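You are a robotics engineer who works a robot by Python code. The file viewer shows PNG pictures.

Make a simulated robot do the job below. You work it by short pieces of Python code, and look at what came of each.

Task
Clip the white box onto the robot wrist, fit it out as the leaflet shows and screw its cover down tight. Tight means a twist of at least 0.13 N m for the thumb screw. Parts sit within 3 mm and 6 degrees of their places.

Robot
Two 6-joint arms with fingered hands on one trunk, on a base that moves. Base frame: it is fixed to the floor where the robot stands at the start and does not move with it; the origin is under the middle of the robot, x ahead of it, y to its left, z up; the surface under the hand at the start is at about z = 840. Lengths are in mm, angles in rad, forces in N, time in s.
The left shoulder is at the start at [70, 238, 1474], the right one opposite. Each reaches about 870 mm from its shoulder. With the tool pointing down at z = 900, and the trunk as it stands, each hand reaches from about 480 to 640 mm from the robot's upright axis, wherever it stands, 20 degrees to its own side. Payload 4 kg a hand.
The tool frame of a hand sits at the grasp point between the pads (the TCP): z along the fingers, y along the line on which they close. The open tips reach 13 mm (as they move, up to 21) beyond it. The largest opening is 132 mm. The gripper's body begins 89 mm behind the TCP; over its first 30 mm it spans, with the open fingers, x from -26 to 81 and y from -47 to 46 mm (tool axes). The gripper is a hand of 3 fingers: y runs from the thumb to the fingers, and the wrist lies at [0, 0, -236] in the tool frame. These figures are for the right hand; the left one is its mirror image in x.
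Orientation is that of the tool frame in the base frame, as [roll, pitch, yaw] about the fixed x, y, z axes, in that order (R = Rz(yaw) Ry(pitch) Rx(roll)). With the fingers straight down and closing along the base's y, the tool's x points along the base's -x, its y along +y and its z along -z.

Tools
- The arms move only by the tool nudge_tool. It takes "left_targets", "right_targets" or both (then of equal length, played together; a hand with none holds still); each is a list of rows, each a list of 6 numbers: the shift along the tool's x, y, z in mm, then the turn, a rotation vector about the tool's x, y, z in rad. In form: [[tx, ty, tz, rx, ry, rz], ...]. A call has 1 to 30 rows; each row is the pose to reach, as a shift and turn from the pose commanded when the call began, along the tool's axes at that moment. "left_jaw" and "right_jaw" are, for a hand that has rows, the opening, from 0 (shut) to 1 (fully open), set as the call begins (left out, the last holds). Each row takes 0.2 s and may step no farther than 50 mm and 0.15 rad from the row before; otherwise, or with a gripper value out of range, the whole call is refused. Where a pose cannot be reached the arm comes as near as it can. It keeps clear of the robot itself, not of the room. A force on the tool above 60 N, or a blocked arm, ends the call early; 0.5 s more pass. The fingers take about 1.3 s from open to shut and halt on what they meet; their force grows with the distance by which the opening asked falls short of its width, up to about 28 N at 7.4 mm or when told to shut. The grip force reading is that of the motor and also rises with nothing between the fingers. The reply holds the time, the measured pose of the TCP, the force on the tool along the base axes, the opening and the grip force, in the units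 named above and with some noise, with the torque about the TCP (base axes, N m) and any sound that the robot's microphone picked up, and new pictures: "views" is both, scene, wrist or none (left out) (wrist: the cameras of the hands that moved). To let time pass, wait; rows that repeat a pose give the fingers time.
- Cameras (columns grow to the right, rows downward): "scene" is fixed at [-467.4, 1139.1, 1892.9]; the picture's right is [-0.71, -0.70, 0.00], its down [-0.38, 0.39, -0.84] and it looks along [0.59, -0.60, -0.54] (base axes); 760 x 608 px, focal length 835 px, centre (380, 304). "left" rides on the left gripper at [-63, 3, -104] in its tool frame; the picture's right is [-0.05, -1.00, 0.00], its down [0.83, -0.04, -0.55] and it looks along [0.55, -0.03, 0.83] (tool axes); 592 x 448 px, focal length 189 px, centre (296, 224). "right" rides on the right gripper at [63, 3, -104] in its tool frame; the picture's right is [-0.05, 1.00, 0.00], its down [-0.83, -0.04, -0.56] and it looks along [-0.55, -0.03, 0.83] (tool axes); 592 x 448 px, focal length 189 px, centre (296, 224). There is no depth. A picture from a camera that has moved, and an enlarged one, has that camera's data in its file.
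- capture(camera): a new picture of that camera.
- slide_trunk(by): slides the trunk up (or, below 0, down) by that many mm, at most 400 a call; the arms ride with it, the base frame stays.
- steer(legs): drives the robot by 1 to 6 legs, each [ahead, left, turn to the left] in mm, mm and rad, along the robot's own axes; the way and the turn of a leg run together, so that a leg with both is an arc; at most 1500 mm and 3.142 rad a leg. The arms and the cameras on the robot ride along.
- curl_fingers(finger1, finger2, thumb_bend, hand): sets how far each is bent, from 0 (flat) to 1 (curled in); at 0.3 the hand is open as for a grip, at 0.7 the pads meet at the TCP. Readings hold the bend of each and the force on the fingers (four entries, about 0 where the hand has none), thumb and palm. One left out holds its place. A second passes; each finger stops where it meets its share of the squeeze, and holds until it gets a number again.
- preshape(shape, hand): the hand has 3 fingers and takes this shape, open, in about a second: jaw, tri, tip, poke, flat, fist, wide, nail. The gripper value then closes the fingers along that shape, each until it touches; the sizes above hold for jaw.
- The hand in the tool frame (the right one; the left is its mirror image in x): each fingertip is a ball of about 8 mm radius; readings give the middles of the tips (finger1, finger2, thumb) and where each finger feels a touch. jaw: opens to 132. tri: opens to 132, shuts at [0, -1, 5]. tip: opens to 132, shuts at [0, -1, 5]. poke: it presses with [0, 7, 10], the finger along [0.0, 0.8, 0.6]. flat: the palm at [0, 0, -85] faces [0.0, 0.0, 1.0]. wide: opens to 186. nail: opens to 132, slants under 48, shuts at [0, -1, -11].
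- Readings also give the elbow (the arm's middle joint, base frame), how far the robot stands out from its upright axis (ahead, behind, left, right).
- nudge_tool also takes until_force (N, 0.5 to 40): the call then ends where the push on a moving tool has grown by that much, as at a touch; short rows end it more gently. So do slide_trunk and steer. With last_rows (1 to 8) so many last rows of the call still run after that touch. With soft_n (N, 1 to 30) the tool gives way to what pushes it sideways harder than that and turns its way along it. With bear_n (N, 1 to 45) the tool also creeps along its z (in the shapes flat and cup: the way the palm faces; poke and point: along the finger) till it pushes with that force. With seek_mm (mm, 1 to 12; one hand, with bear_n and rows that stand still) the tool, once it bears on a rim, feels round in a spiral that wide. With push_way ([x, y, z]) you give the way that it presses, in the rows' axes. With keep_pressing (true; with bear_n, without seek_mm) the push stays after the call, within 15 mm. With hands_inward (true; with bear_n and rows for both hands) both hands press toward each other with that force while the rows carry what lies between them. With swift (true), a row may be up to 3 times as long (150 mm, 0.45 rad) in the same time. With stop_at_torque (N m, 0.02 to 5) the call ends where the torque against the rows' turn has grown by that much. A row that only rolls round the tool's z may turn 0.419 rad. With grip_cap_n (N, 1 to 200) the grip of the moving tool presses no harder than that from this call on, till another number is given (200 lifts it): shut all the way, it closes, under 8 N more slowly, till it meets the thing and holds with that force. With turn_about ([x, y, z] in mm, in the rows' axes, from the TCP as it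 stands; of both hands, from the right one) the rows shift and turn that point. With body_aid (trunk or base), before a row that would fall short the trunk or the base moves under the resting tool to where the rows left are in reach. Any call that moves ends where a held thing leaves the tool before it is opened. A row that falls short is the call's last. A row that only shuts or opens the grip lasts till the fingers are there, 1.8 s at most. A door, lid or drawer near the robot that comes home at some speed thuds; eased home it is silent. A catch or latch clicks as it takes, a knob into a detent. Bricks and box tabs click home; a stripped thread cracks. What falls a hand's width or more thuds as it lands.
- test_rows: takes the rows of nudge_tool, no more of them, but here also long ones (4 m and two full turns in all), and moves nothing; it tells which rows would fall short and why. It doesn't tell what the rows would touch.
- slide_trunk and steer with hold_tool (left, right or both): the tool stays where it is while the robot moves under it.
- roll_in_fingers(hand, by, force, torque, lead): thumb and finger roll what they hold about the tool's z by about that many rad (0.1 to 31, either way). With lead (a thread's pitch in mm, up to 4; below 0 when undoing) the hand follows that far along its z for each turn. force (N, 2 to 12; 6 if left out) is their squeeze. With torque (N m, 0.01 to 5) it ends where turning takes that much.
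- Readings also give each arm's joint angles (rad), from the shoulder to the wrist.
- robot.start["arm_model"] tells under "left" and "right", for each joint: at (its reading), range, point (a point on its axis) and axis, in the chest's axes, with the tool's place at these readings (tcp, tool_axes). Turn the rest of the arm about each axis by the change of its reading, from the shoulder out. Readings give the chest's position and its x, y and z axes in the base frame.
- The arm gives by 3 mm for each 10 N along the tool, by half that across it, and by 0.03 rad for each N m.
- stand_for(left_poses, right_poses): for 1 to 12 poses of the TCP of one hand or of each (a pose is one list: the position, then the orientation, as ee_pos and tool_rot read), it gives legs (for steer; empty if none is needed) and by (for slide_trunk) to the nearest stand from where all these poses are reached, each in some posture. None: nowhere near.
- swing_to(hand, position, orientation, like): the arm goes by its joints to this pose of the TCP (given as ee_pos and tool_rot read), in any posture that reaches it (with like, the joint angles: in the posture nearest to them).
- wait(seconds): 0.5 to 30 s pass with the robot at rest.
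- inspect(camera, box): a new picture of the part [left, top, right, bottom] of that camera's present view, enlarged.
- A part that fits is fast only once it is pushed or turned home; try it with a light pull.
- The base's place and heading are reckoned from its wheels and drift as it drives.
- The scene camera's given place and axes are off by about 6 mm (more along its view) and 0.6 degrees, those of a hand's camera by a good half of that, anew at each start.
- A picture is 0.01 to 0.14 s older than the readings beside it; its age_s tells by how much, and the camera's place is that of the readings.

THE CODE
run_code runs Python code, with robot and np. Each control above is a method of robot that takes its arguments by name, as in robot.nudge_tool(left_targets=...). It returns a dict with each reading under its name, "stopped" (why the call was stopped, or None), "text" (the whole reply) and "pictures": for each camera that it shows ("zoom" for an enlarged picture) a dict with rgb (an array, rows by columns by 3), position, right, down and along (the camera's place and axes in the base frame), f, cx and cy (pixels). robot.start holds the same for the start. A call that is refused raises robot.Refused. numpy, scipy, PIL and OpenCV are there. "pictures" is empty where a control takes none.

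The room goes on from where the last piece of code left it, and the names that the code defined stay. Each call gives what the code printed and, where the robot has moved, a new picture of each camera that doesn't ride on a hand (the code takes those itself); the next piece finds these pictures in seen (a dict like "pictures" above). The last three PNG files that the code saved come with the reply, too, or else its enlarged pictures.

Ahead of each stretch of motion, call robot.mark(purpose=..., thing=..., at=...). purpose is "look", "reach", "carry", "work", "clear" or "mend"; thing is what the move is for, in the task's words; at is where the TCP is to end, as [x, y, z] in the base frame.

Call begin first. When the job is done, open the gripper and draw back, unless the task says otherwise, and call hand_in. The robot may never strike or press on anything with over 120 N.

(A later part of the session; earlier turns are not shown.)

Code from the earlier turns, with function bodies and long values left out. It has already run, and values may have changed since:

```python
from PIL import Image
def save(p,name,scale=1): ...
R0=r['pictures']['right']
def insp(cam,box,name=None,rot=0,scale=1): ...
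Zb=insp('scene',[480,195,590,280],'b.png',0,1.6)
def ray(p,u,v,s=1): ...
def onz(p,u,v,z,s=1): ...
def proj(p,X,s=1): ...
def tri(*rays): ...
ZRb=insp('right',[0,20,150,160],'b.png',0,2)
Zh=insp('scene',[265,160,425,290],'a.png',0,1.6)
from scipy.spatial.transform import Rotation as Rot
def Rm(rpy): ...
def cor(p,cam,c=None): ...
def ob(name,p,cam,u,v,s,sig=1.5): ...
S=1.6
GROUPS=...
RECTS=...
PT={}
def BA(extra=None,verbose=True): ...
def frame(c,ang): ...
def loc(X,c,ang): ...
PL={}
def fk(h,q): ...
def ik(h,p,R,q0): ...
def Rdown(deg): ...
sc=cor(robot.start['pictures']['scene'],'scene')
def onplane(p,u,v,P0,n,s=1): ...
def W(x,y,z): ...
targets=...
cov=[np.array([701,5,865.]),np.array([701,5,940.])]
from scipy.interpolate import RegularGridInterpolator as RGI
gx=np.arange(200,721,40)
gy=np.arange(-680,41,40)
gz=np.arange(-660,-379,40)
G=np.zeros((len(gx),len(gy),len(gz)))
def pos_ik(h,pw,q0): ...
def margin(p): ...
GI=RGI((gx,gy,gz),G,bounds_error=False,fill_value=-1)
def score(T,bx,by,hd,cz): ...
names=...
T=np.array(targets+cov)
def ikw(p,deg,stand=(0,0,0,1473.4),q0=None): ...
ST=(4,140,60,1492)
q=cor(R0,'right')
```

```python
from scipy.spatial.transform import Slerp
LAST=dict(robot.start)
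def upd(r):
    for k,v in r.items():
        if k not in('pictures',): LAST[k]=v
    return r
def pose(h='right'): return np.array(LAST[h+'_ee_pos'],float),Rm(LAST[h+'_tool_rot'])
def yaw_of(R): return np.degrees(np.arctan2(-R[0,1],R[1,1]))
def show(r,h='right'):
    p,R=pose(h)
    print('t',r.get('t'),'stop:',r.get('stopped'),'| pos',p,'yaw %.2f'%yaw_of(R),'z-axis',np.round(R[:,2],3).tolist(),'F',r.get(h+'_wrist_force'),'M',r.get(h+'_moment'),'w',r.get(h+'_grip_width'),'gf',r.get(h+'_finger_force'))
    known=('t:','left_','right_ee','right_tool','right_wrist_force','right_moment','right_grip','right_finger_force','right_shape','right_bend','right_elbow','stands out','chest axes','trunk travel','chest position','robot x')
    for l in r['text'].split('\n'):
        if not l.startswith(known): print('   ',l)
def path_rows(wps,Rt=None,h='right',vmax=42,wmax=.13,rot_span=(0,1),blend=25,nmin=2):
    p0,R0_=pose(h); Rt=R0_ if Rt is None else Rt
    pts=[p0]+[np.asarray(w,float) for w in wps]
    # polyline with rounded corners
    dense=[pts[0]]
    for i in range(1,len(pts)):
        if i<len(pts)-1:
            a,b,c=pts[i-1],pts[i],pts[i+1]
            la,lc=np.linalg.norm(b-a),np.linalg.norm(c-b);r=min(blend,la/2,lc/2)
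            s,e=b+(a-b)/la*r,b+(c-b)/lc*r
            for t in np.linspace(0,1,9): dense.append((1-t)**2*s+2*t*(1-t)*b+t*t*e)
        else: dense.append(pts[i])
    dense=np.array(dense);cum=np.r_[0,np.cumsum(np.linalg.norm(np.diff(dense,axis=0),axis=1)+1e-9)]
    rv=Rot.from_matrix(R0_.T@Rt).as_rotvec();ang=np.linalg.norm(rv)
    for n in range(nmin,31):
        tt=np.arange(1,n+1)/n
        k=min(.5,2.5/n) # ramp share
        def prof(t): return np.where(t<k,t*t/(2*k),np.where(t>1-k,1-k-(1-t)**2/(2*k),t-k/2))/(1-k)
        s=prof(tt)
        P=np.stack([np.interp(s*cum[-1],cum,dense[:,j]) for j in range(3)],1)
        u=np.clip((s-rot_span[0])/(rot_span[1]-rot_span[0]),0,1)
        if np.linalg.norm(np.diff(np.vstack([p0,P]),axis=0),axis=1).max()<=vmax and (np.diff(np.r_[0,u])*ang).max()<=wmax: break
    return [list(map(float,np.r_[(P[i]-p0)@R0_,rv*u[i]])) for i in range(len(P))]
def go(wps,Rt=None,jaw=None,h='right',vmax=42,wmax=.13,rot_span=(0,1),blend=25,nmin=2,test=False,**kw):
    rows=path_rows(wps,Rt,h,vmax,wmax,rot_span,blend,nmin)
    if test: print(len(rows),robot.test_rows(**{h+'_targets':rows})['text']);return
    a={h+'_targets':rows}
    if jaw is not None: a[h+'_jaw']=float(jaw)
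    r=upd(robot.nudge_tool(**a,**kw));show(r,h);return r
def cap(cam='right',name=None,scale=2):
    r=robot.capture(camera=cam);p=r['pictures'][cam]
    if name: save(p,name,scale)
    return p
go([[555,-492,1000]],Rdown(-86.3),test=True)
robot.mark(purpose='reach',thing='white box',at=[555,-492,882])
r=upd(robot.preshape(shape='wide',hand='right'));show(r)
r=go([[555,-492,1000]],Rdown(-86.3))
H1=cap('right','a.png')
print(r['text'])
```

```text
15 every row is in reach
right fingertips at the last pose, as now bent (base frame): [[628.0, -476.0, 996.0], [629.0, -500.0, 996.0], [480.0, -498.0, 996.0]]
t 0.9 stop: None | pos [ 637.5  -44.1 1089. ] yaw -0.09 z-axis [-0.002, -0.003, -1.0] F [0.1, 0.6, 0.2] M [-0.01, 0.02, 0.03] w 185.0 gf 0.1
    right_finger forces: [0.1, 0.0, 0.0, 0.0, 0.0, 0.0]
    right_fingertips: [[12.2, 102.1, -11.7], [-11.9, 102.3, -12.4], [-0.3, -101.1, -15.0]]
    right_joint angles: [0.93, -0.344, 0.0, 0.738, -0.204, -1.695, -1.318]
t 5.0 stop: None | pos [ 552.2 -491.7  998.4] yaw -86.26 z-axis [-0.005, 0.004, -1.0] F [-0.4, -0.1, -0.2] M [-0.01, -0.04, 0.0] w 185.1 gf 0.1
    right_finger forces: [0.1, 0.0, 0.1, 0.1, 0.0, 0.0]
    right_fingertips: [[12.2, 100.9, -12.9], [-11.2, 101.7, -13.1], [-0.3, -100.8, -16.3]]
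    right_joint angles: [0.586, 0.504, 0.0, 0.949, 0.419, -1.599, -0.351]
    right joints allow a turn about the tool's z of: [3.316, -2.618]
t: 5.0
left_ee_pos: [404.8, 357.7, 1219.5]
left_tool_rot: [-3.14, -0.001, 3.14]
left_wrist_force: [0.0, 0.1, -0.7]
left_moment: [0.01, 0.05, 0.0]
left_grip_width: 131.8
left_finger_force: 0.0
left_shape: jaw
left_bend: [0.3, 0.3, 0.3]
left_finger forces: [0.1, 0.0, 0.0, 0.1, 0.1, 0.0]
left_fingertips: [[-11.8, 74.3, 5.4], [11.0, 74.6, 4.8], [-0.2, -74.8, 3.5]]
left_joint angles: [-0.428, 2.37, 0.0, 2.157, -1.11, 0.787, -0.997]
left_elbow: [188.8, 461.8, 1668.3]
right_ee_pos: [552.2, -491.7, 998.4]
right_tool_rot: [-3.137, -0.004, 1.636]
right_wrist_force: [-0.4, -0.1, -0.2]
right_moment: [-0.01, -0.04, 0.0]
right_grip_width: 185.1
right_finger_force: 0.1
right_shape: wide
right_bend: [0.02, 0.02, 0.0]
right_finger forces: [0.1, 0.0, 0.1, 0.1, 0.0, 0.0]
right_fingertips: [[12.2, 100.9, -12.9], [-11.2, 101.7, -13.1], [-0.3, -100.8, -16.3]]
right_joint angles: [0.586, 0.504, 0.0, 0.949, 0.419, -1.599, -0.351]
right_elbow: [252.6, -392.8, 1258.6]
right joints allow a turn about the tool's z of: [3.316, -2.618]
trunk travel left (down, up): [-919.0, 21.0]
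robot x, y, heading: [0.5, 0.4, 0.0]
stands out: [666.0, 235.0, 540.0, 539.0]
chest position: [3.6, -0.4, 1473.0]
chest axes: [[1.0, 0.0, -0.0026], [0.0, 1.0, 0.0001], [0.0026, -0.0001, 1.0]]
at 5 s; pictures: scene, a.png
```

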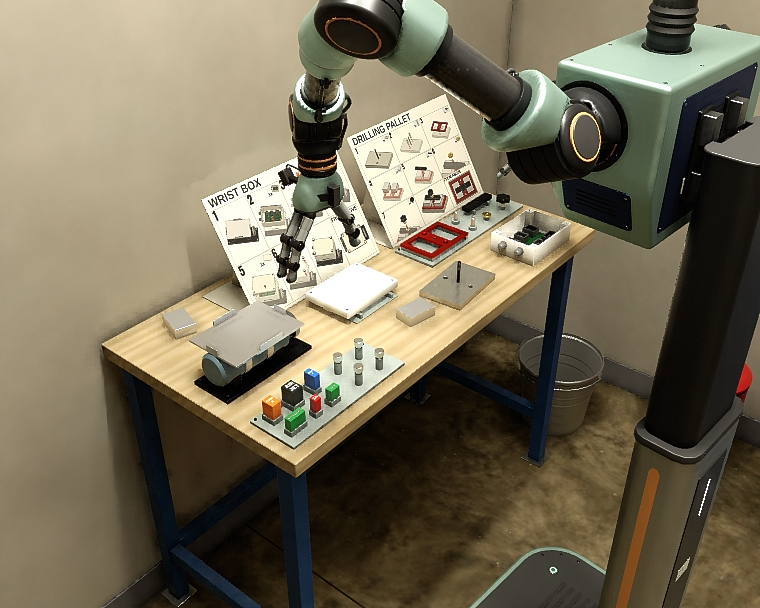

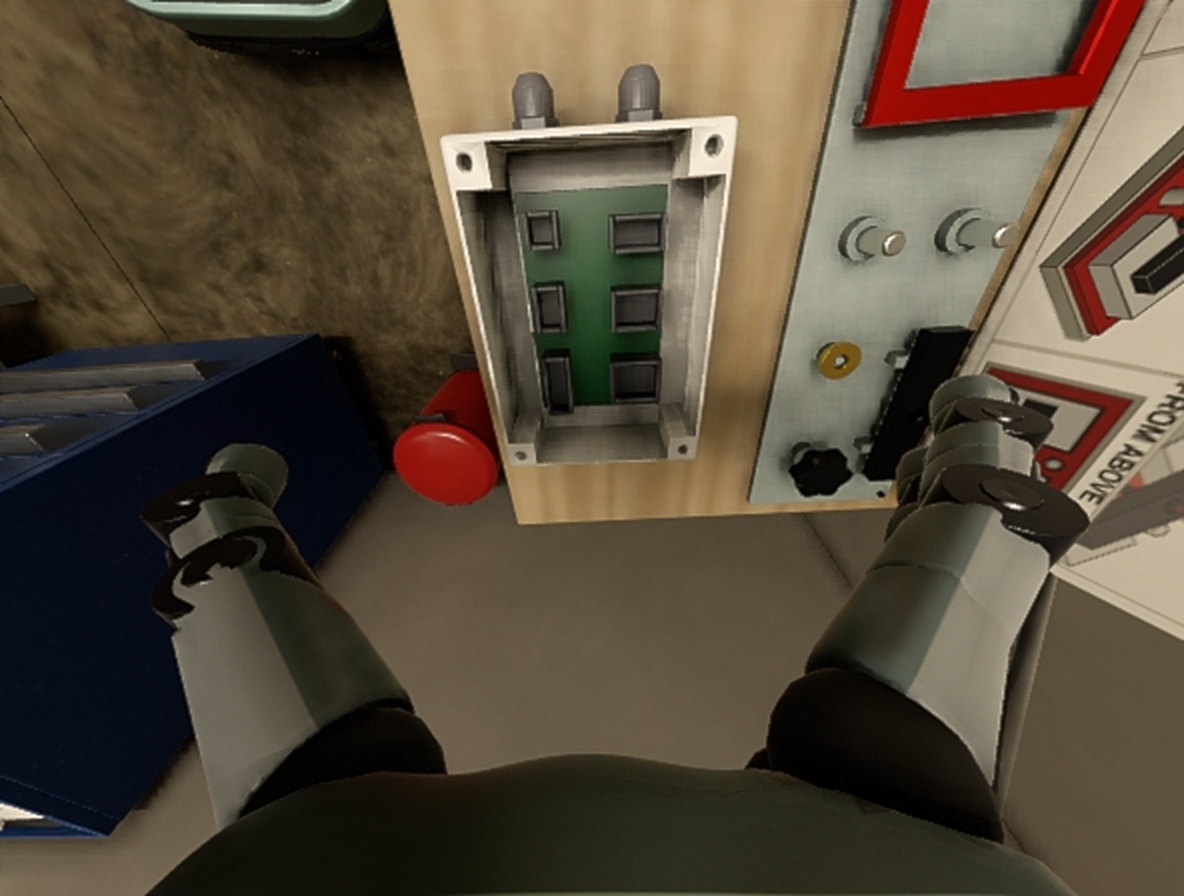

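```python
H1z=insp('right',[205,45,385,240],'a.png',0,2)
H1a=insp('right',[245,90,345,165],'b.png',0,2)
H1b=insp('right',[250,160,355,238],'c.png',0,2)
for p in (H1,H1z,H1a): print(p['position'],p['along'])
```

```text
[ 552.  -428.3 1102.9] [ 0.   -0.55 -0.83]
[ 552.  -428.3 1102.9] [ 0.   -0.55 -0.83]
[ 552.  -428.3 1102.9] [ 0.   -0.55 -0.83]
at 5 s; pictures: a.png, b.png, c.png
```

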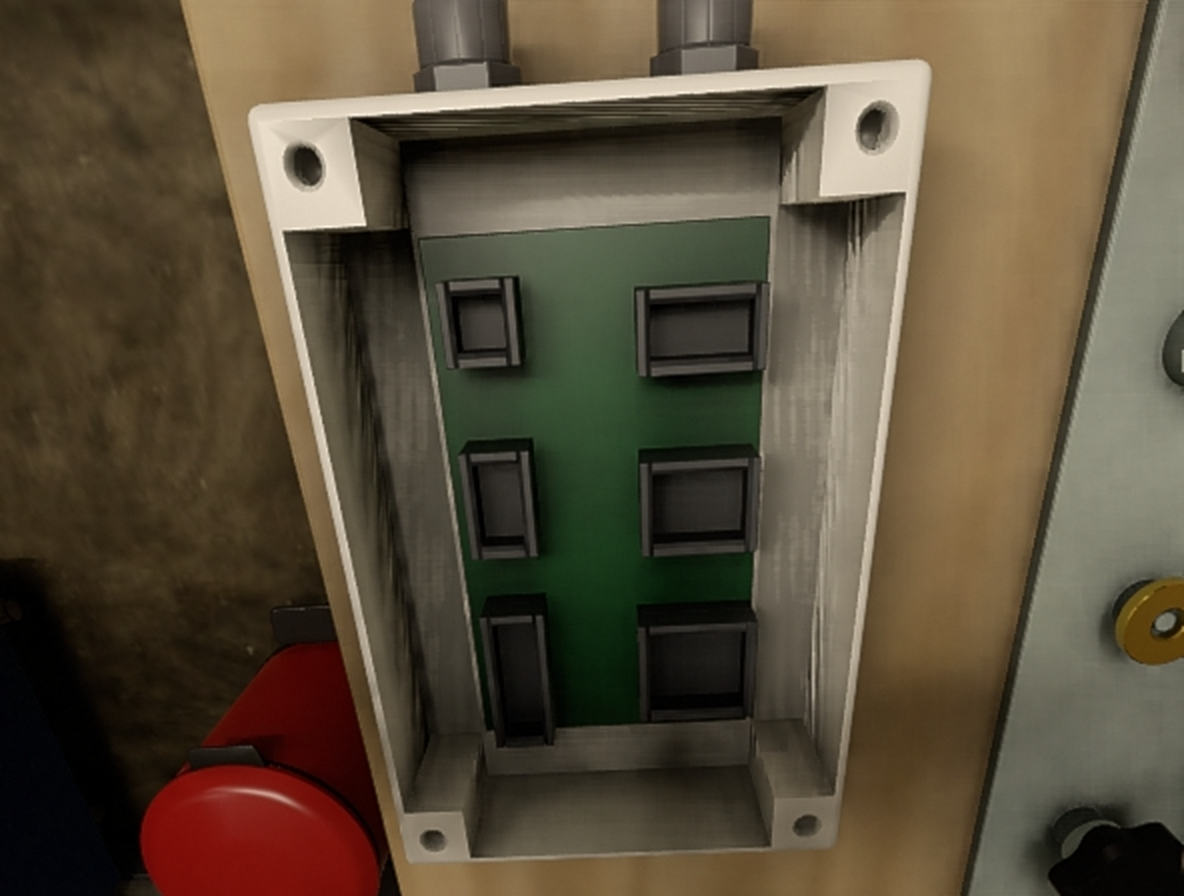

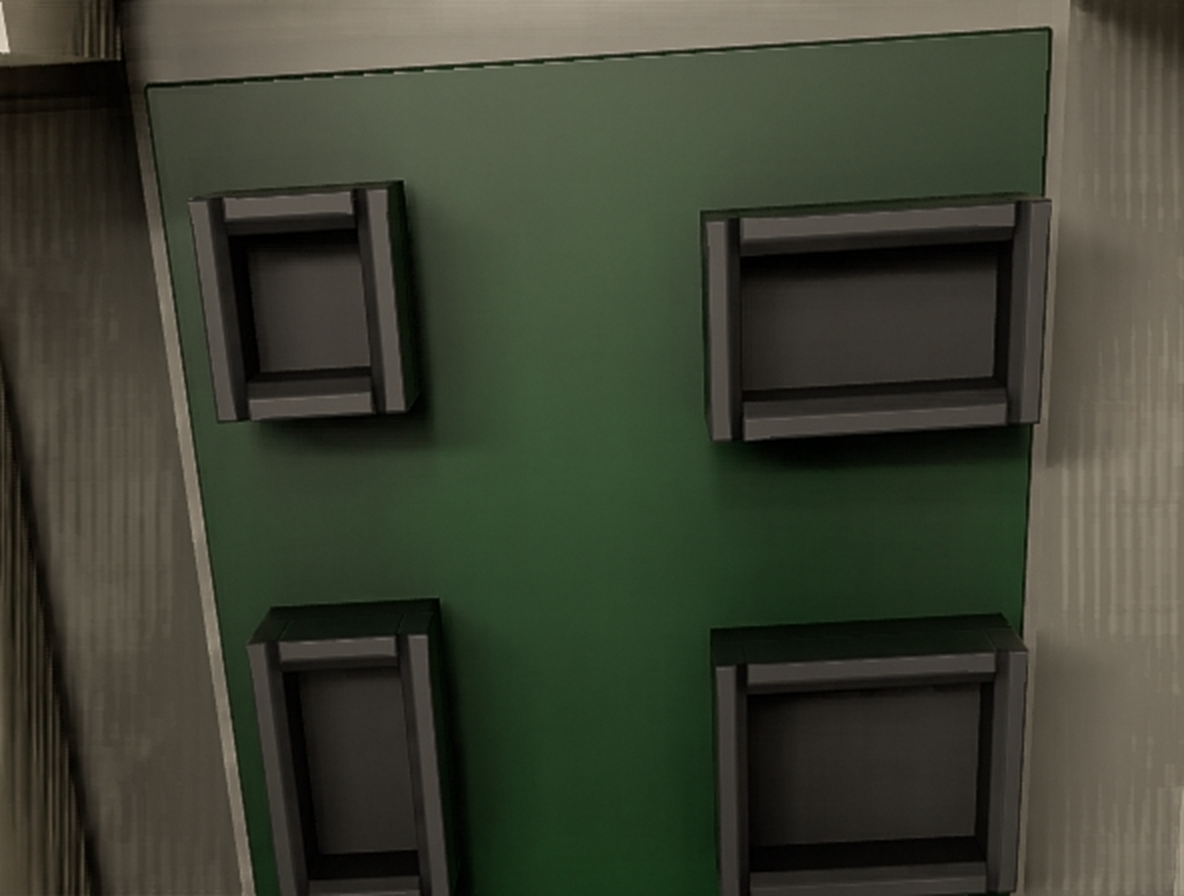

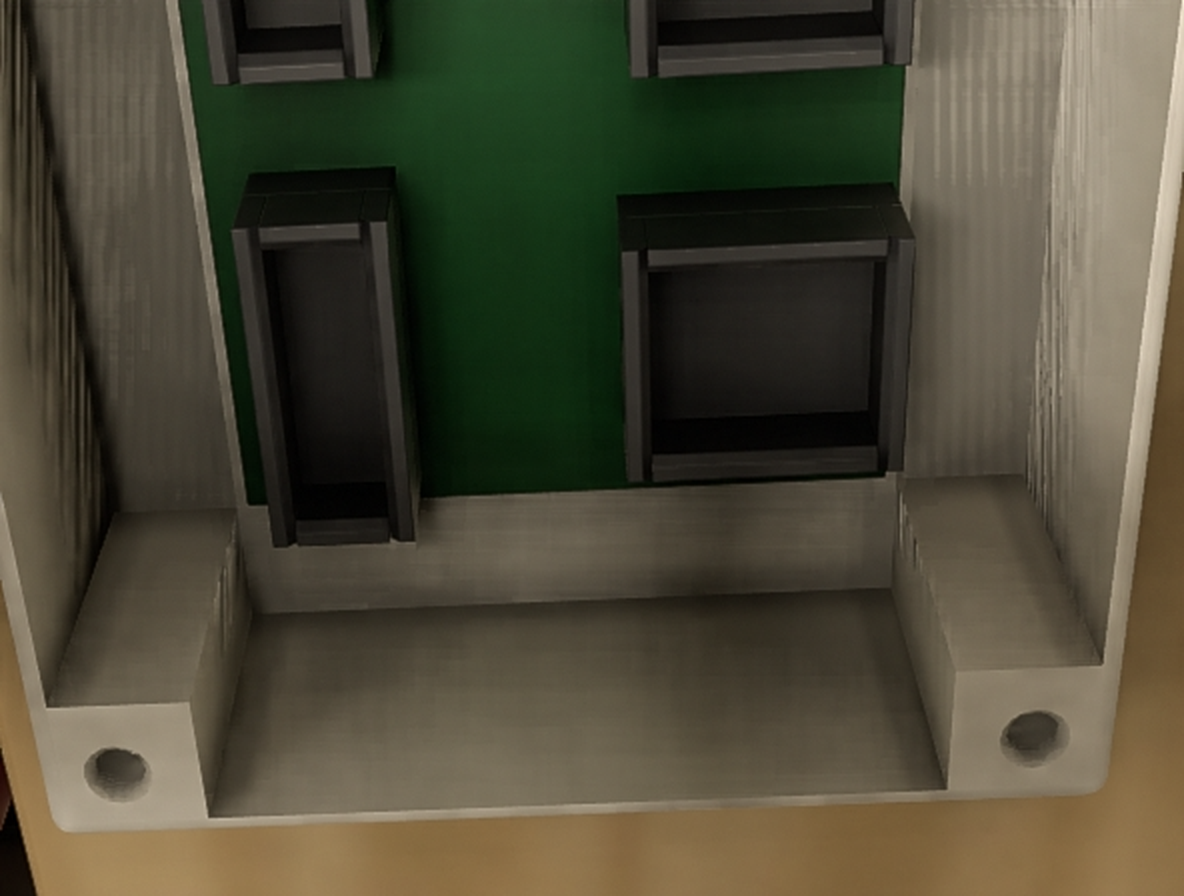

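```python
for n,uv in [('bh_nl',(305,165)),('bh_fl',(877,126))]: ob(n,H1z,'right',*uv,2)
ob('bh_nr',H1b,'right',117,773,2);ob('bh_fr',H1b,'right',1035,738,2)
SK={'red':[(H1a,188,200),(H1a,388,190),(H1a,406,411),(H1a,218,421)],
'blue':[(H1a,706,220),(H1a,1051,199),(H1a,1038,423),(H1a,713,441)],
'gsmall':[(H1a,247,645),(H1a,428,634),(H1b,374,77),(H1b,214,85)],
'orange':[(H1a,716,666),(H1a,1028,650),(H1b,910,66),(H1b,632,79)],
'gbig':[(H1b,232,229),(H1b,386,221),(H1b,415,541),(H1b,274,547)],
'black':[(H1b,622,252),(H1b,915,238),(H1b,902,471),(H1b,628,482)]}
cn=['nl','fl','fr','nr']
SS={'black':dict(fr=(538,335),nr=(660,378),nl=(587,423),fl=(468,378)),'orange':dict(fr=(432,411),nr=(543,451),nl=(483,489),fl=(373,449)),
'gbig':dict(fr=(777,402),nr=(841,425),fl=(680,467)),'gsmall':dict(fr=(647,492),nr=(714,515),fl=(583,536)),'blue':dict(fr=(328,480),nr=(443,520))}
for n in ('black','orange','gbig','gsmall','blue'):
    for c,(p,u,v) in zip(cn,SK[n]):
        if c in SS[n]:
            ob(f'k{n}_{c}',p,'right',u,v,2);ob(f'k{n}_{c}',Zb,'scene',*SS[n][c],S,2)
BA(lambda P,C:[(P['t_k'][2]-841)/4])
def rect(g):
    a,b,c,d=[PT[n] for n in g]; return (a+b+c+d)/4,np.degrees(np.arctan2(-(b-a+c-d)[0],(b-a+c-d)[1])),np.linalg.norm(a-b),np.linalg.norm(b-c)
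for g in RECTS: print(g[0],rect(g))
cB,aB=rect(RECTS[2])[:2]
for n in PT:
    if n[0]=='k' and n[1]!='_': print(n,loc(PT[n],cB,aB))
print(PT['t_k'],PT['s_fl'])
```

```text
scene [ 2.92  2.28 -1.7 ] [-0.17  0.75  0.28]
left [-0.52  1.52 -2.29] [ 0.26 -0.26  0.11]
right [-0.26 -0.5   2.15] [-0.33 -0.01 -0.13]
cost 21.489310119902616 111
ch_nr (array([700.52,   4.76, 875.78]), np.float64(4.659142507311006), np.float64(159.60547626030177), np.float64(109.56813342722131))
w_nr (array([661.51, 335.16, 933.32]), np.float64(4.763541101676777), np.float64(184.73436834068895), np.float64(135.9543421991197))
bh_nr (array([ 553.83, -493.59,  891.21]), np.float64(3.7400933244624426), np.float64(159.49509780318536), np.float64(109.51638620856492))
d_nr (array([ 557.2 , -205.08,  854.57]), np.float64(9.248398539388191), np.float64(169.2631600024867), np.float64(109.32698624726136))
kblack_fl [ 41.81 -26.89 -25.57]
kblack_fr [ 41.75 -57.19 -26.24]
kblack_nl [  8.31 -26.92 -25.84]
kblack_nr [  8.05 -57.06 -26.17]
kblue_fr [ 40.16  36.76 -25.94]
kblue_nr [  9.55  36.77 -25.52]
kgbig_fl [-18.82 -22.05 -26.  ]
kgbig_fr [-19.   -64.24 -26.27]
kgbig_nr [-36.69 -64.   -26.01]
kgsmall_fl [-18.8   21.1  -26.17]
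kgsmall_fr [-18.95  -5.66 -25.87]
kgsmall_nr [-36.71  -5.61 -25.62]
korange_fl [ 40.41  16.7  -26.17]
korange_fr [ 40.08  -7.23 -25.72]
korange_nl [  9.68  16.88 -25.78]
korange_nr [  9.58  -7.14 -25.67]
[525.54  -3.05 840.52] [515.2  228.32 893.82]
at 5 s; pictures: none, as the robot has not moved
```

```python
q=cor(H1a,'right')
for n in ('red','blue'):
    print(n,[loc(onz(cor(p,'right'),u,v,cB[2]-26,2),cB,aB) for p,u,v in SK[n]])
robot.mark(purpose='reach',thing='white box',at=[553.8,-493.6,885])
r=upd(robot.slide_trunk(by=-60));show(r)
r=go([[553.8,-493.6,884.5]],Rdown(aB-90),jaw=0.87,vmax=20,until_force=8)
H2=cap('right','a.png')
```

```text
red [array([-36.88,  58.43, -26.  ]), array([-18.89,  58.29, -26.  ]), array([-19.04,  40.7 , -26.  ]), array([-36.78,  40.75, -26.  ])]
blue [array([  9.43,  54.57, -26.  ]), array([ 40.28,  54.62, -26.  ]), array([ 40.14,  36.74, -26.  ]), array([  9.64,  36.75, -26.  ])]
t 6.3 stop: None | pos [ 552.4 -491.8  938.8] yaw -86.26 z-axis [-0.005, 0.004, -1.0] F [-0.2, 0.1, -0.7] M [0.0, 0.0, 0.01] w 185.1 gf 0.1
    right_finger forces: [0.0, 0.0, 0.0, 0.0, 0.0, 0.0]
    right_fingertips: [[12.2, 100.9, -12.9], [-11.2, 101.7, -13.1], [-0.3, -100.8, -16.3]]
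    right_joint angles: [0.588, 0.504, 0.0, 0.948, 0.419, -1.599, -0.351]
t 9.1 stop: None | pos [ 554.2 -493.4  884. ] yaw -86.21 z-axis [0.003, -0.003, -1.0] F [1.1, -0.2, -0.4] M [0.04, 0.0, 0.0] w 161.1 gf 0.0
    right_finger forces: [0.1, 0.1, 0.0, 0.1, 0.0, 0.1]
    right_fingertips: [[12.6, 87.6, -4.3], [-11.8, 87.6, -3.7], [-0.3, -90.2, -5.3]]
    right_joint angles: [0.641, 0.457, 0.0, 0.703, 0.367, -1.403, -0.414]
    right joints allow a turn about the tool's z of: [3.316, -2.443]
at 9 s; pictures: scene, a.png
```

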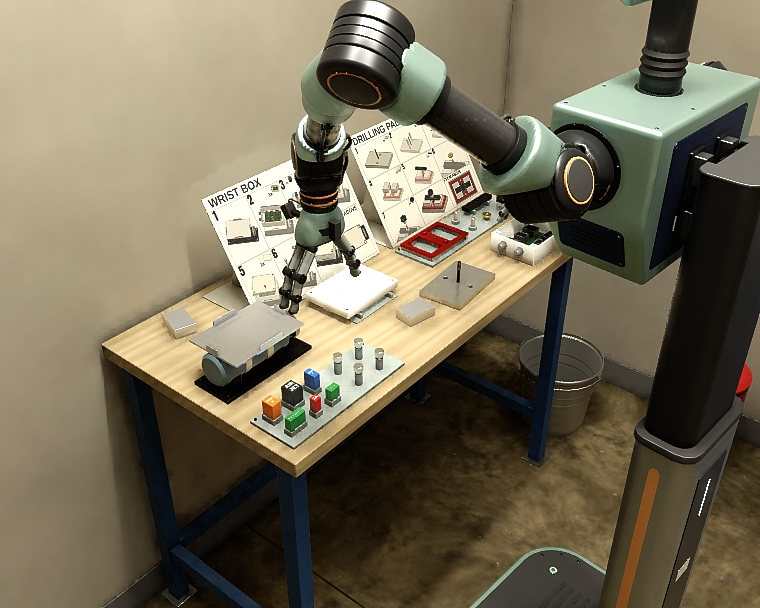

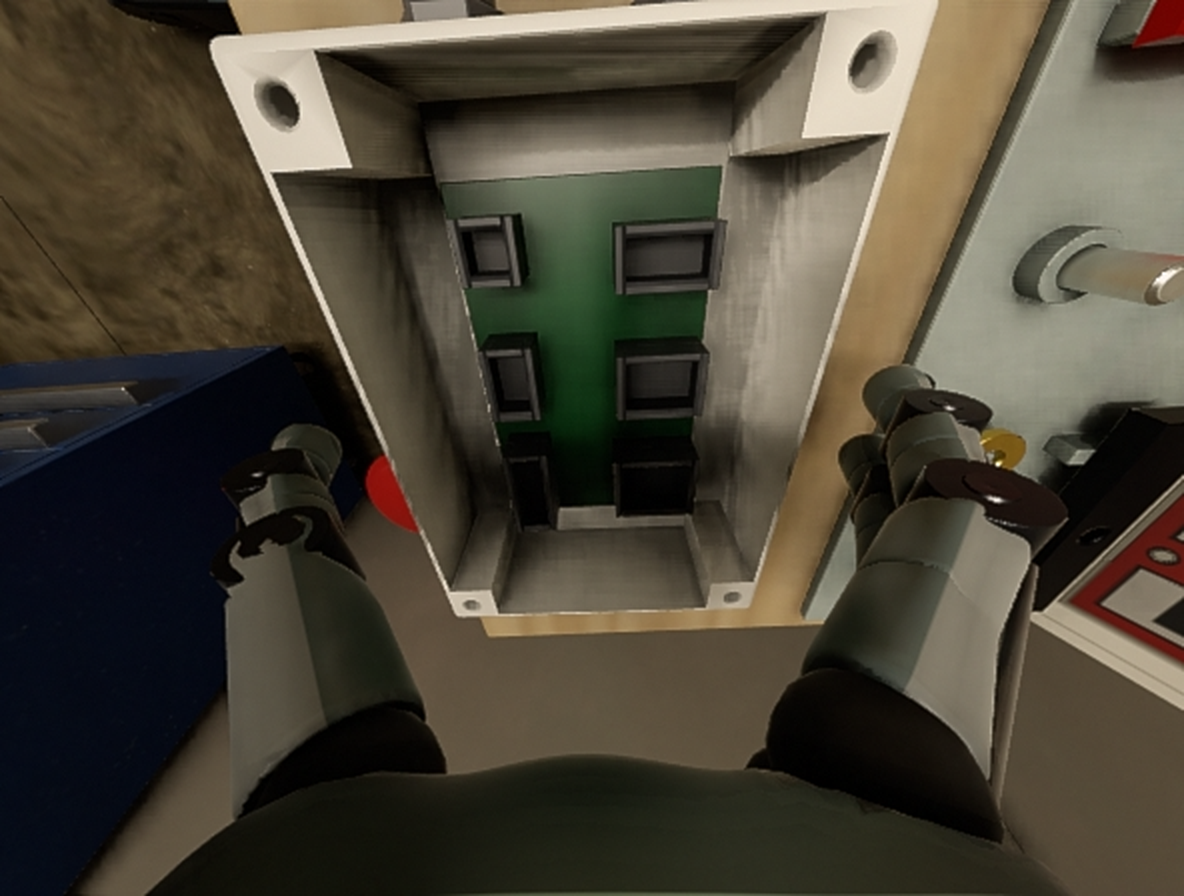

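```python
from PIL import ImageDraw
def zoom_at(X,cam='right',w=99,base=None):
    base=base or cap(cam)
    u,v=proj(cor(base,cam),X);H,Wd=base['rgb'].shape[:2];h=w*H/Wd
    l=int(np.clip(u-w/2,0,Wd-w));t=int(np.clip(v-h/2,0,H-h))
    return insp(cam,[l,t,l+w,int(t+h)])
def circle(X,r,n=48,R=np.eye(3)):
    t=np.linspace(0,2*np.pi,n,endpoint=False);return np.asarray(X)+r*np.stack([np.cos(t),np.sin(t),0*t],1)@R.T
def draw(p,cam,polys=(),pts=(),s=2,gamma=1,col=(255,0,0)):
    a=p['rgb'] if gamma==1 else (255*(p['rgb']/255.)**gamma).astype(np.uint8)
    im=Image.fromarray(a);im=im.resize((int(im.width*s),int(im.height*s)),Image.LANCZOS);d=ImageDraw.Draw(im);q=cor(p,cam)
    for P in polys:
        uv=proj(q,P,s)-.5;d.line([tuple(x) for x in np.vstack([uv,uv[:1]])],fill=col,width=1)
    for X in pts:
        u,v=proj(q,X,s)-.5;d.line([(u-6,v),(u+6,v)],fill=(0,255,255));d.line([(u,v-6),(u,v+6)],fill=(0,255,255))
    return im
def montage(ims,name,cols=2):
    w=max(i.width for i in ims);h=max(i.height for i in ims);rows=-(-len(ims)//cols)
    M=Image.new('RGB',(w*cols,h*rows))
    for k,i in enumerate(ims): M.paste(i,((k%cols)*w,(k//cols)*h))
    M.save(name)
HB=['bh_nl','bh_fl','bh_nr','bh_fr']
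H2z={n:zoom_at(PT[n],base=H2) for n in HB}
montage([draw(H2z[n],'right',[circle(PT[n],4)],[PT[n]],s=1) for n in HB],'a.png')
for n in HB: print(n,proj(cor(H2z[n],'right'),PT[n]))
```

```text
bh_nl [297.53 227.18]
bh_fl [300.16 184.08]
bh_nr [299.76 232.06]
bh_fr [299.17 231.97]
at 9 s; pictures: a.png
```

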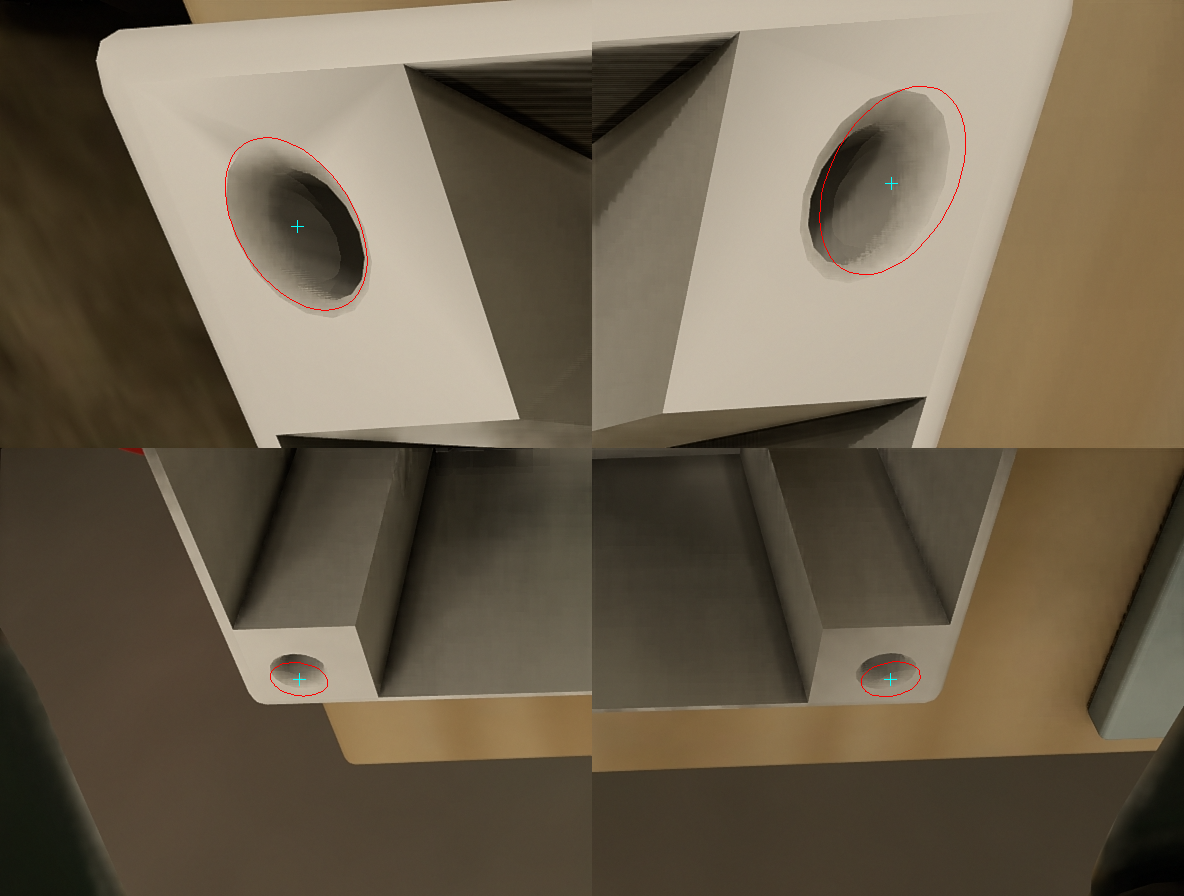

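```python
for n,uv in [('bh_nl',(297,231)),('bh_fl',(285,186)),('bh_nr',(297,226)),('bh_fr',(295,225))]: ob(n,H2z[n],'right',*uv,1)
for n,uv in [('nl',(519.5,419)),('fl',(72,413)),('nr',(355.5,179)),('fr',(231,181))]: ob('po_'+n,H2z['bh_'+n],'right',*uv,1,1)
ob('po_nl',H1z,'right',365,226,2);ob('po_fl',H1z,'right',820,197,2);ob('po_nr',H1b,'right',190,702,2);ob('po_fr',H1b,'right',955,669,2)
ob('po_fr',Zb,'scene',567,212,S);ob('po_fl',Zb,'scene',240,425,S);ob('po_nr',Zb,'scene',899,327,S);ob('po_fl',ZRb,'right',209,699,2)
GROUPS[5]+=['po_nl','po_fl','po_nr','po_fr'];RECTS.append(['po_nr','po_nl','po_fl','po_fr'])
BA(lambda P,C:[(P['t_k'][2]-841)/4])
for g in RECTS: print(g[0],rect(g))
cB,aB=rect(RECTS[4])[:2]
for n in ('po_nl','po_fl','po_nr','po_fr','bh_nl','bh_fl','bh_nr','bh_fr'): print(n,loc(PT[n],cB,aB))
print(PT['t_k'])
def grip(jaw,h='right',n=1,**kw):
    r=upd(robot.nudge_tool(**{h+'_targets':[[0.]*6]*n,h+'_jaw':float(jaw)},**kw));show(r,h);return r
r=grip(0)
H3=cap('right','a.png')
```

```text
scene [  1.24   2.96 -10.01] [-0.2   0.74  0.26]
left [-2.96  1.08 -2.99] [ 0.26 -0.29  0.07]
right [1.52 0.42 3.46] [-0.28 -0.07 -0.2 ]
cost 30.481702933605167 138
ch_nr (array([702.24,   6.13, 873.7 ]), np.float64(4.687743175996889), np.float64(160.2923741660483), np.float64(110.00146832917804))
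w_nr (array([663.09, 337.96, 931.39]), np.float64(4.760635267611109), np.float64(185.6951534970275), np.float64(136.53372322346672))
bh_nr (array([ 555.12, -495.29,  889.05]), np.float64(3.8066622834370163), np.float64(160.47911696286803), np.float64(110.40152758886585))
d_nr (array([ 558.36, -205.  ,  852.26]), np.float64(9.279348219949563), np.float64(170.23734275700346), np.float64(109.92038036397595))
po_nr (array([ 555.18, -495.42,  888.98]), np.float64(3.822962038170689), np.float64(140.42702576088612), np.float64(90.38510950653485))
po_nl [-45.19  70.2    0.1 ]
po_fl [45.19 70.22  0.06]
po_nr [-45.11 -70.23  -0.05]
po_fr [ 45.11 -70.18  -0.11]
bh_nl [-55.23  80.39   0.13]
bh_fl [55.17 80.4   0.15]
bh_nr [-55.28 -80.09   0.03]
bh_fr [ 55.12 -80.13  -0.07]
[526.48  -1.96 838.2 ]
t 11.4 stop: None | pos [ 554.  -493.6  884. ] yaw -86.38 z-axis [-0.002, -0.002, -1.0] F [0.6, -0.8, -0.2] M [0.01, 0.14, 0.02] w 126.5 gf 27.9
    right_mean force: [0.29, 0.05, -0.13]
    right_finger forces: [16.1, 16.6, 0.1, 0.0, 32.1, 0.0]
    right_fingertips: [[12.1, 69.1, 5.0], [-12.1, 68.9, 6.0], [-0.2, -73.5, 4.2]]
    right_touch: [[12.1, 63.6, -4.3], [-12.7, 64.3, -5.7], [0.6, -66.5, -8.6]]
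    right_joint angles: [0.644, 0.456, 0.0, 0.698, 0.365, -1.405, -0.414]
    right joints allow a turn about the tool's z of: [3.316, -2.443]
at 11 s; pictures: scene, a.png
```

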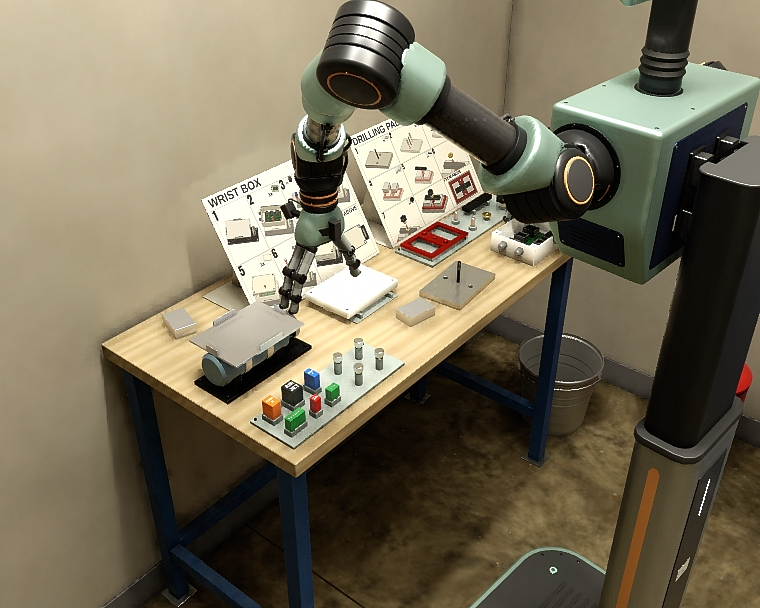

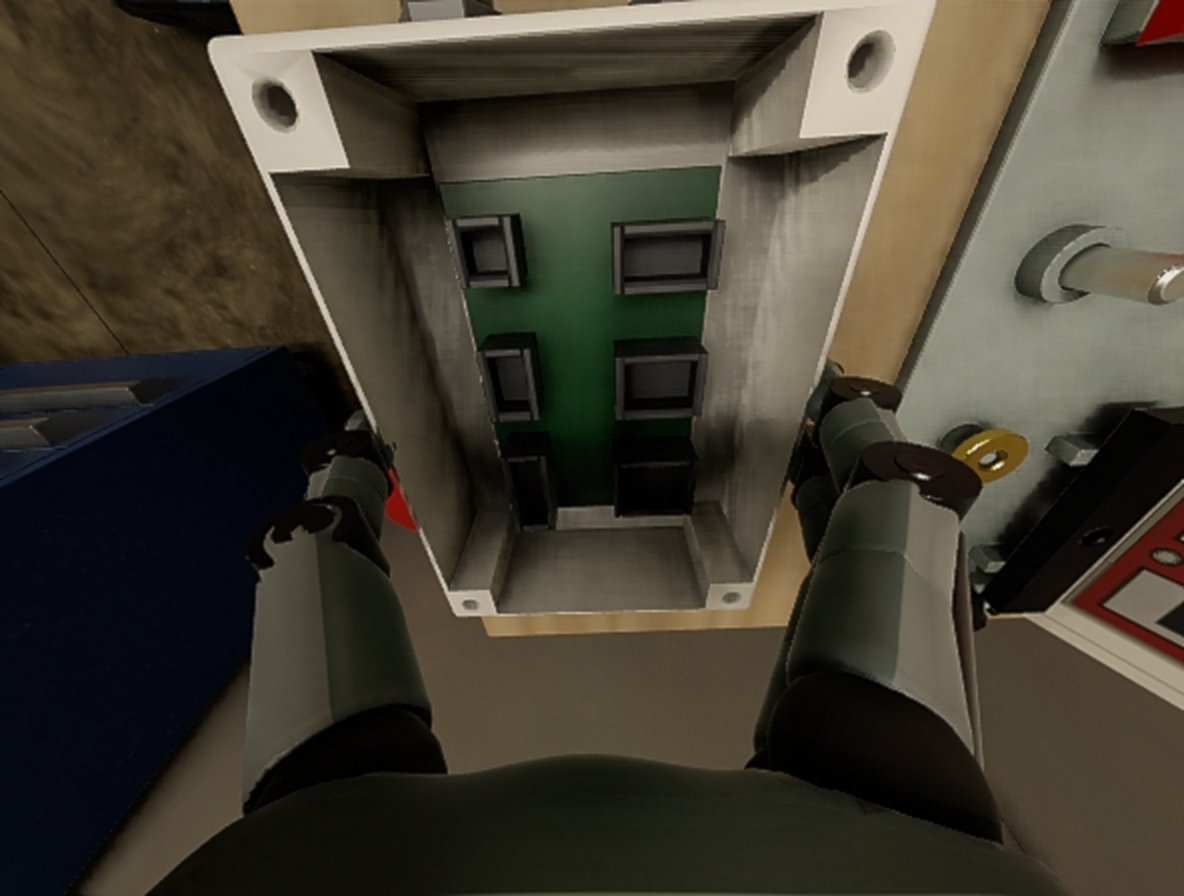

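```python
robot.mark(purpose='carry',thing='white box',at=[663,338,977])
r=upd(robot.slide_trunk(by=79));show(r)
H4=cap('right','a.png')
print(LAST['trunk travel left (down, up)'],LAST['chest position'])
go([[485,-465,1025]],Rdown(-145.2),test=True)
```

```text
t 12.9 stop: None | pos [ 552.7 -493.2  962.2] yaw -86.26 z-axis [0.001, -0.001, -1.0] F [0.3, -0.3, -1.8] M [0.01, 0.01, -0.01] w 126.3 gf 27.8
    right_finger forces: [16.1, 16.3, 0.1, 0.0, 32.3, 0.0]
    right_fingertips: [[12.0, 70.0, 5.3], [-12.0, 69.2, 5.1], [0.4, -71.7, 4.9]]
    right_touch: [[10.8, 63.2, -3.4], [-11.7, 66.1, -5.0], [0.3, -66.1, -7.0]]
    right_joint angles: [0.637, 0.457, 0.0, 0.71, 0.368, -1.407, -0.412]
[-938.0, 2.0] [4.9, -0.8, 1492.9]
11 every row is in reach
right fingertips at the last pose, as now bent (base frame): [[536.0, -517.0, 1022.0], [516.0, -530.0, 1021.0], [445.0, -407.0, 1021.0]]
at 13 s; pictures: scene, a.png
```

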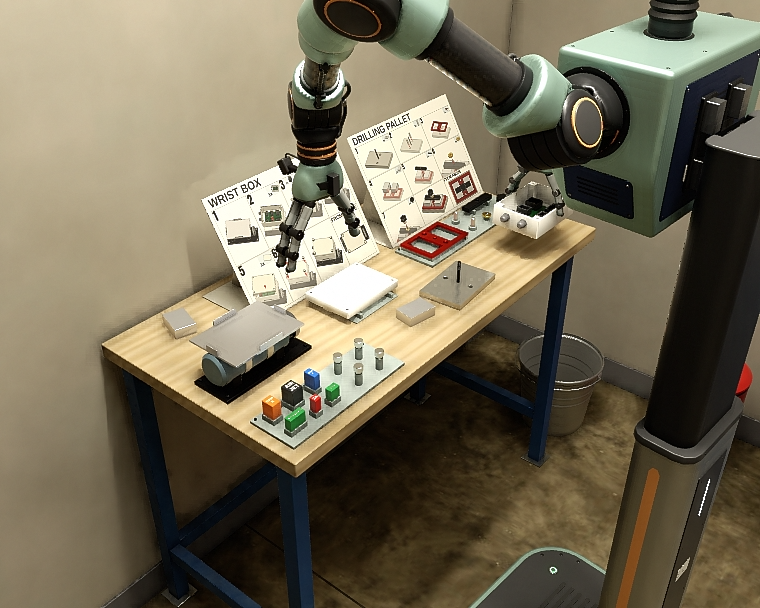

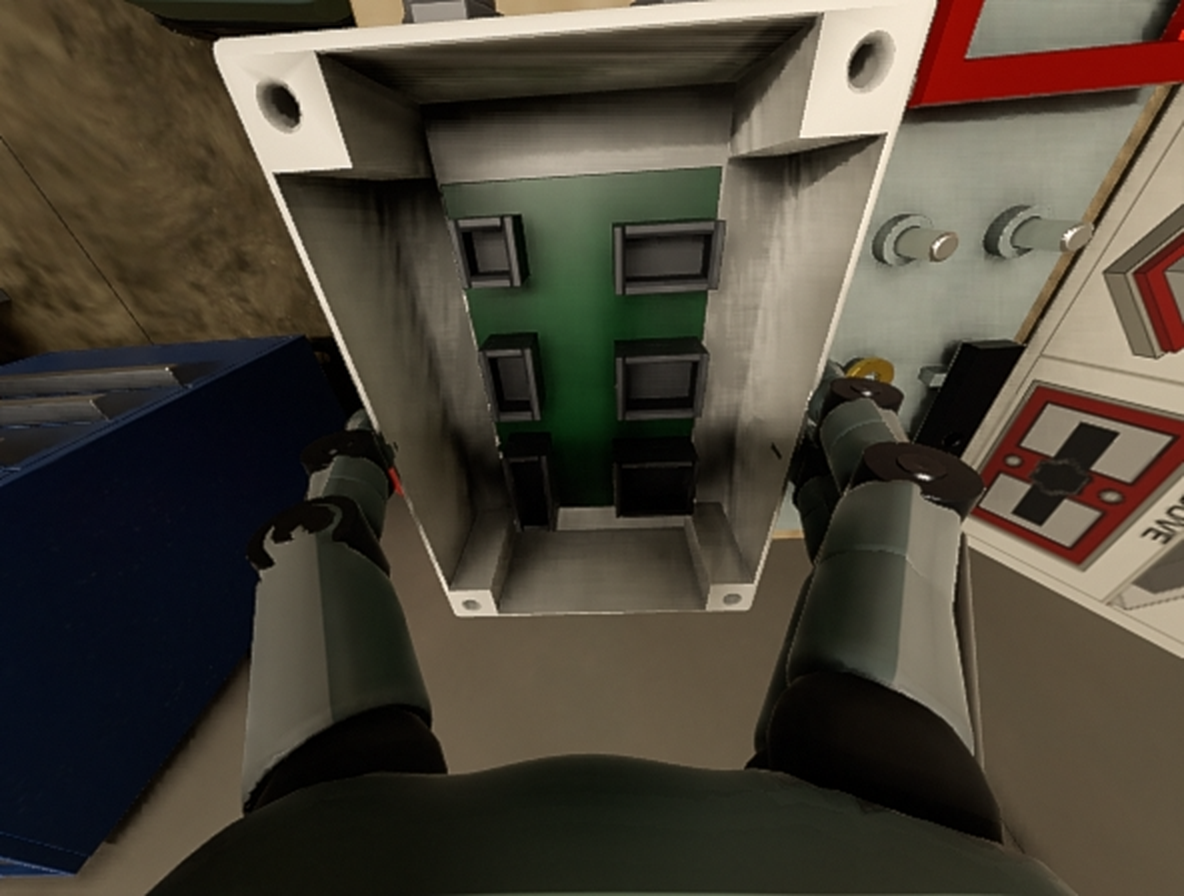

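```python
r=go([[475,-450,1028]],Rdown(-145.2))
r=upd(robot.steer(legs=[[77,125,float(np.radians(60))]]));show(r)
print(LAST['robot x, y, heading'],LAST['chest position'])
H5=cap('right','a.png')
```

```text
t 15.5 stop: None | pos [ 475.4 -450.  1027.4] yaw -145.16 z-axis [0.004, -0.002, -1.0] F [-0.2, 0.2, -2.8] M [0.0, -0.03, 0.01] w 126.4 gf 27.9
    right_finger forces: [15.7, 15.9, 0.0, 0.0, 31.2, 0.0]
    right_fingertips: [[12.2, 68.8, 4.3], [-12.5, 68.6, 6.1], [0.1, -73.6, 5.4]]
    right_touch: [[12.1, 63.8, -4.1], [-12.2, 64.1, -5.2], [-0.7, -66.2, -6.6]]
    right_joint angles: [0.22, 0.602, 0.0, 1.496, 0.592, -1.723, 0.922]
    right joints allow a turn about the tool's z of: [2.094, -3.84]
t 18.8 stop: None | pos [ 629.6  333.7 1028.3] yaw -84.55 z-axis [0.001, 0.002, -1.0] F [0.3, -0.5, -3.3] M [0.02, 0.02, 0.0] w 126.3 gf 27.7
    right_finger forces: [15.0, 15.0, 0.0, 0.1, 29.7, 0.0]
    right_fingertips: [[12.2, 68.8, 4.3], [-12.5, 68.6, 6.1], [-0.2, -72.5, 5.2]]
    right_touch: [[11.8, 64.9, -3.9], [-12.2, 64.7, -5.0], [0.0, -64.9, -7.9]]
    right_joint angles: [0.222, 0.6, 0.0, 1.494, 0.592, -1.724, 0.918]
[3.5, 141.2, 1.06] [5.1, 145.0, 1492.9]
at 19 s; pictures: scene, a.png
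```

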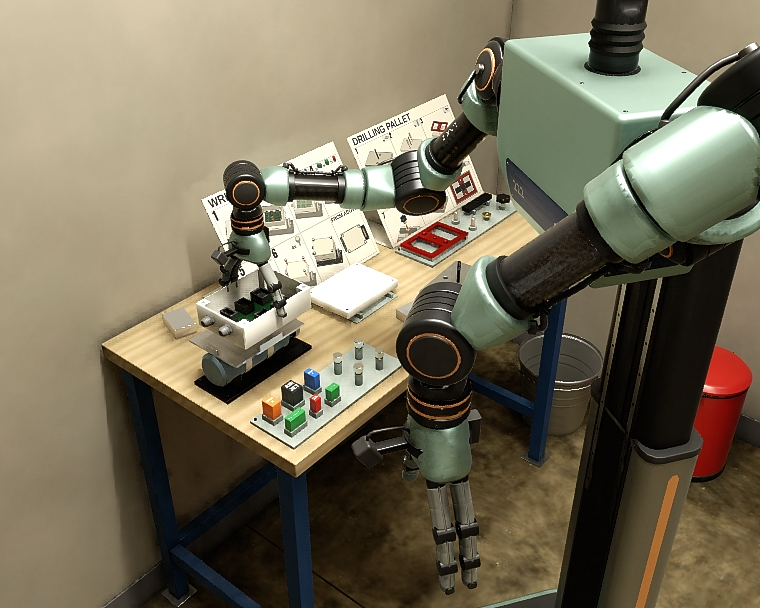

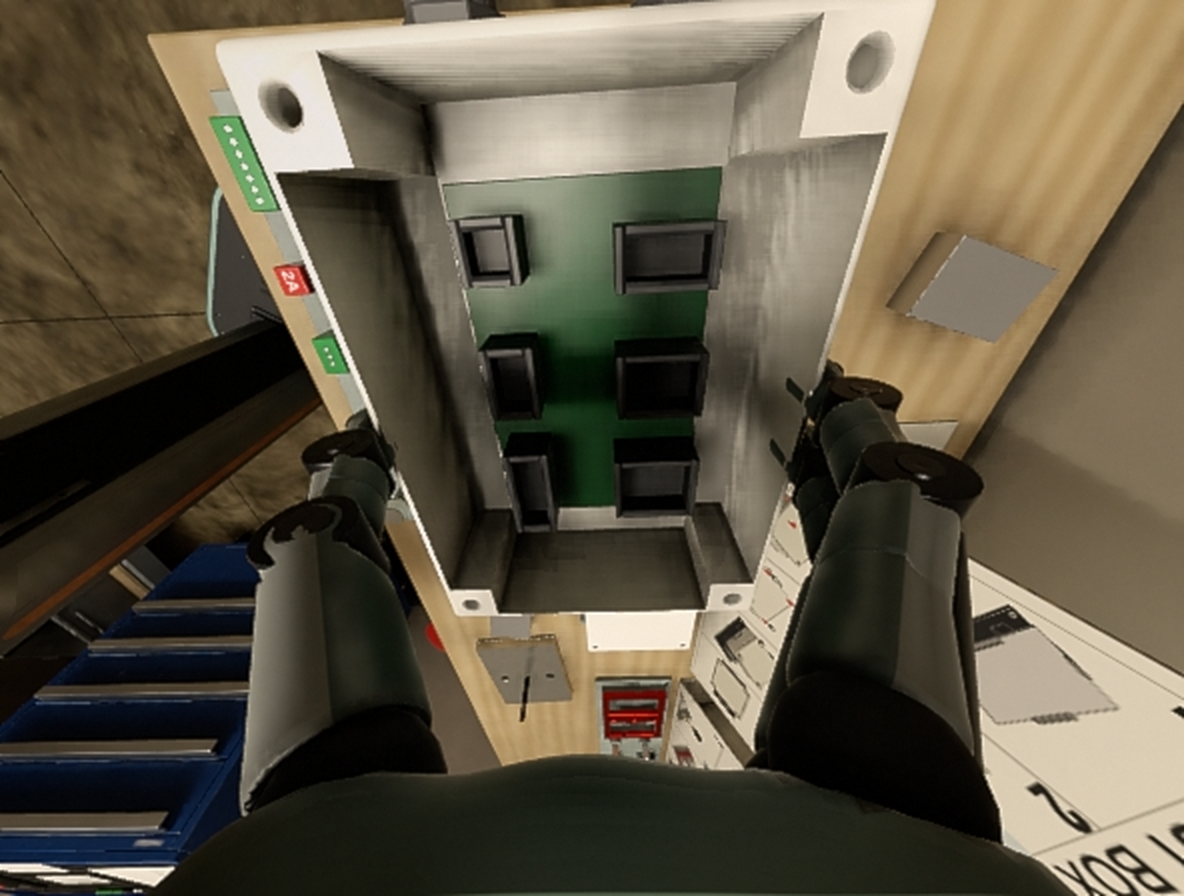

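```python
H5a=insp('right',[95,45,215,200],'a.png',0,2)
H5b=insp('right',[435,105,540,180]);H5c=insp('right',[230,295,360,370])
H5z={n:zoom_at(np.array(LAST['right_ee_pos'])+frame(0,5.4)@loc(PT[n],cB,aB)+[0,0,6],base=H5) for n in ('po_nl','po_fl','po_nr','po_fr')}
montage([draw(H5z[n],'right',s=1) for n in H5z]+[draw(H5b,'right',s=1),draw(H5c,'right',s=1)],'b.png')
S5=insp('scene',[185,265,325,375],'c.png',0,1.6)
```

```text
at 19 s; pictures: a.png, b.png, c.png
```

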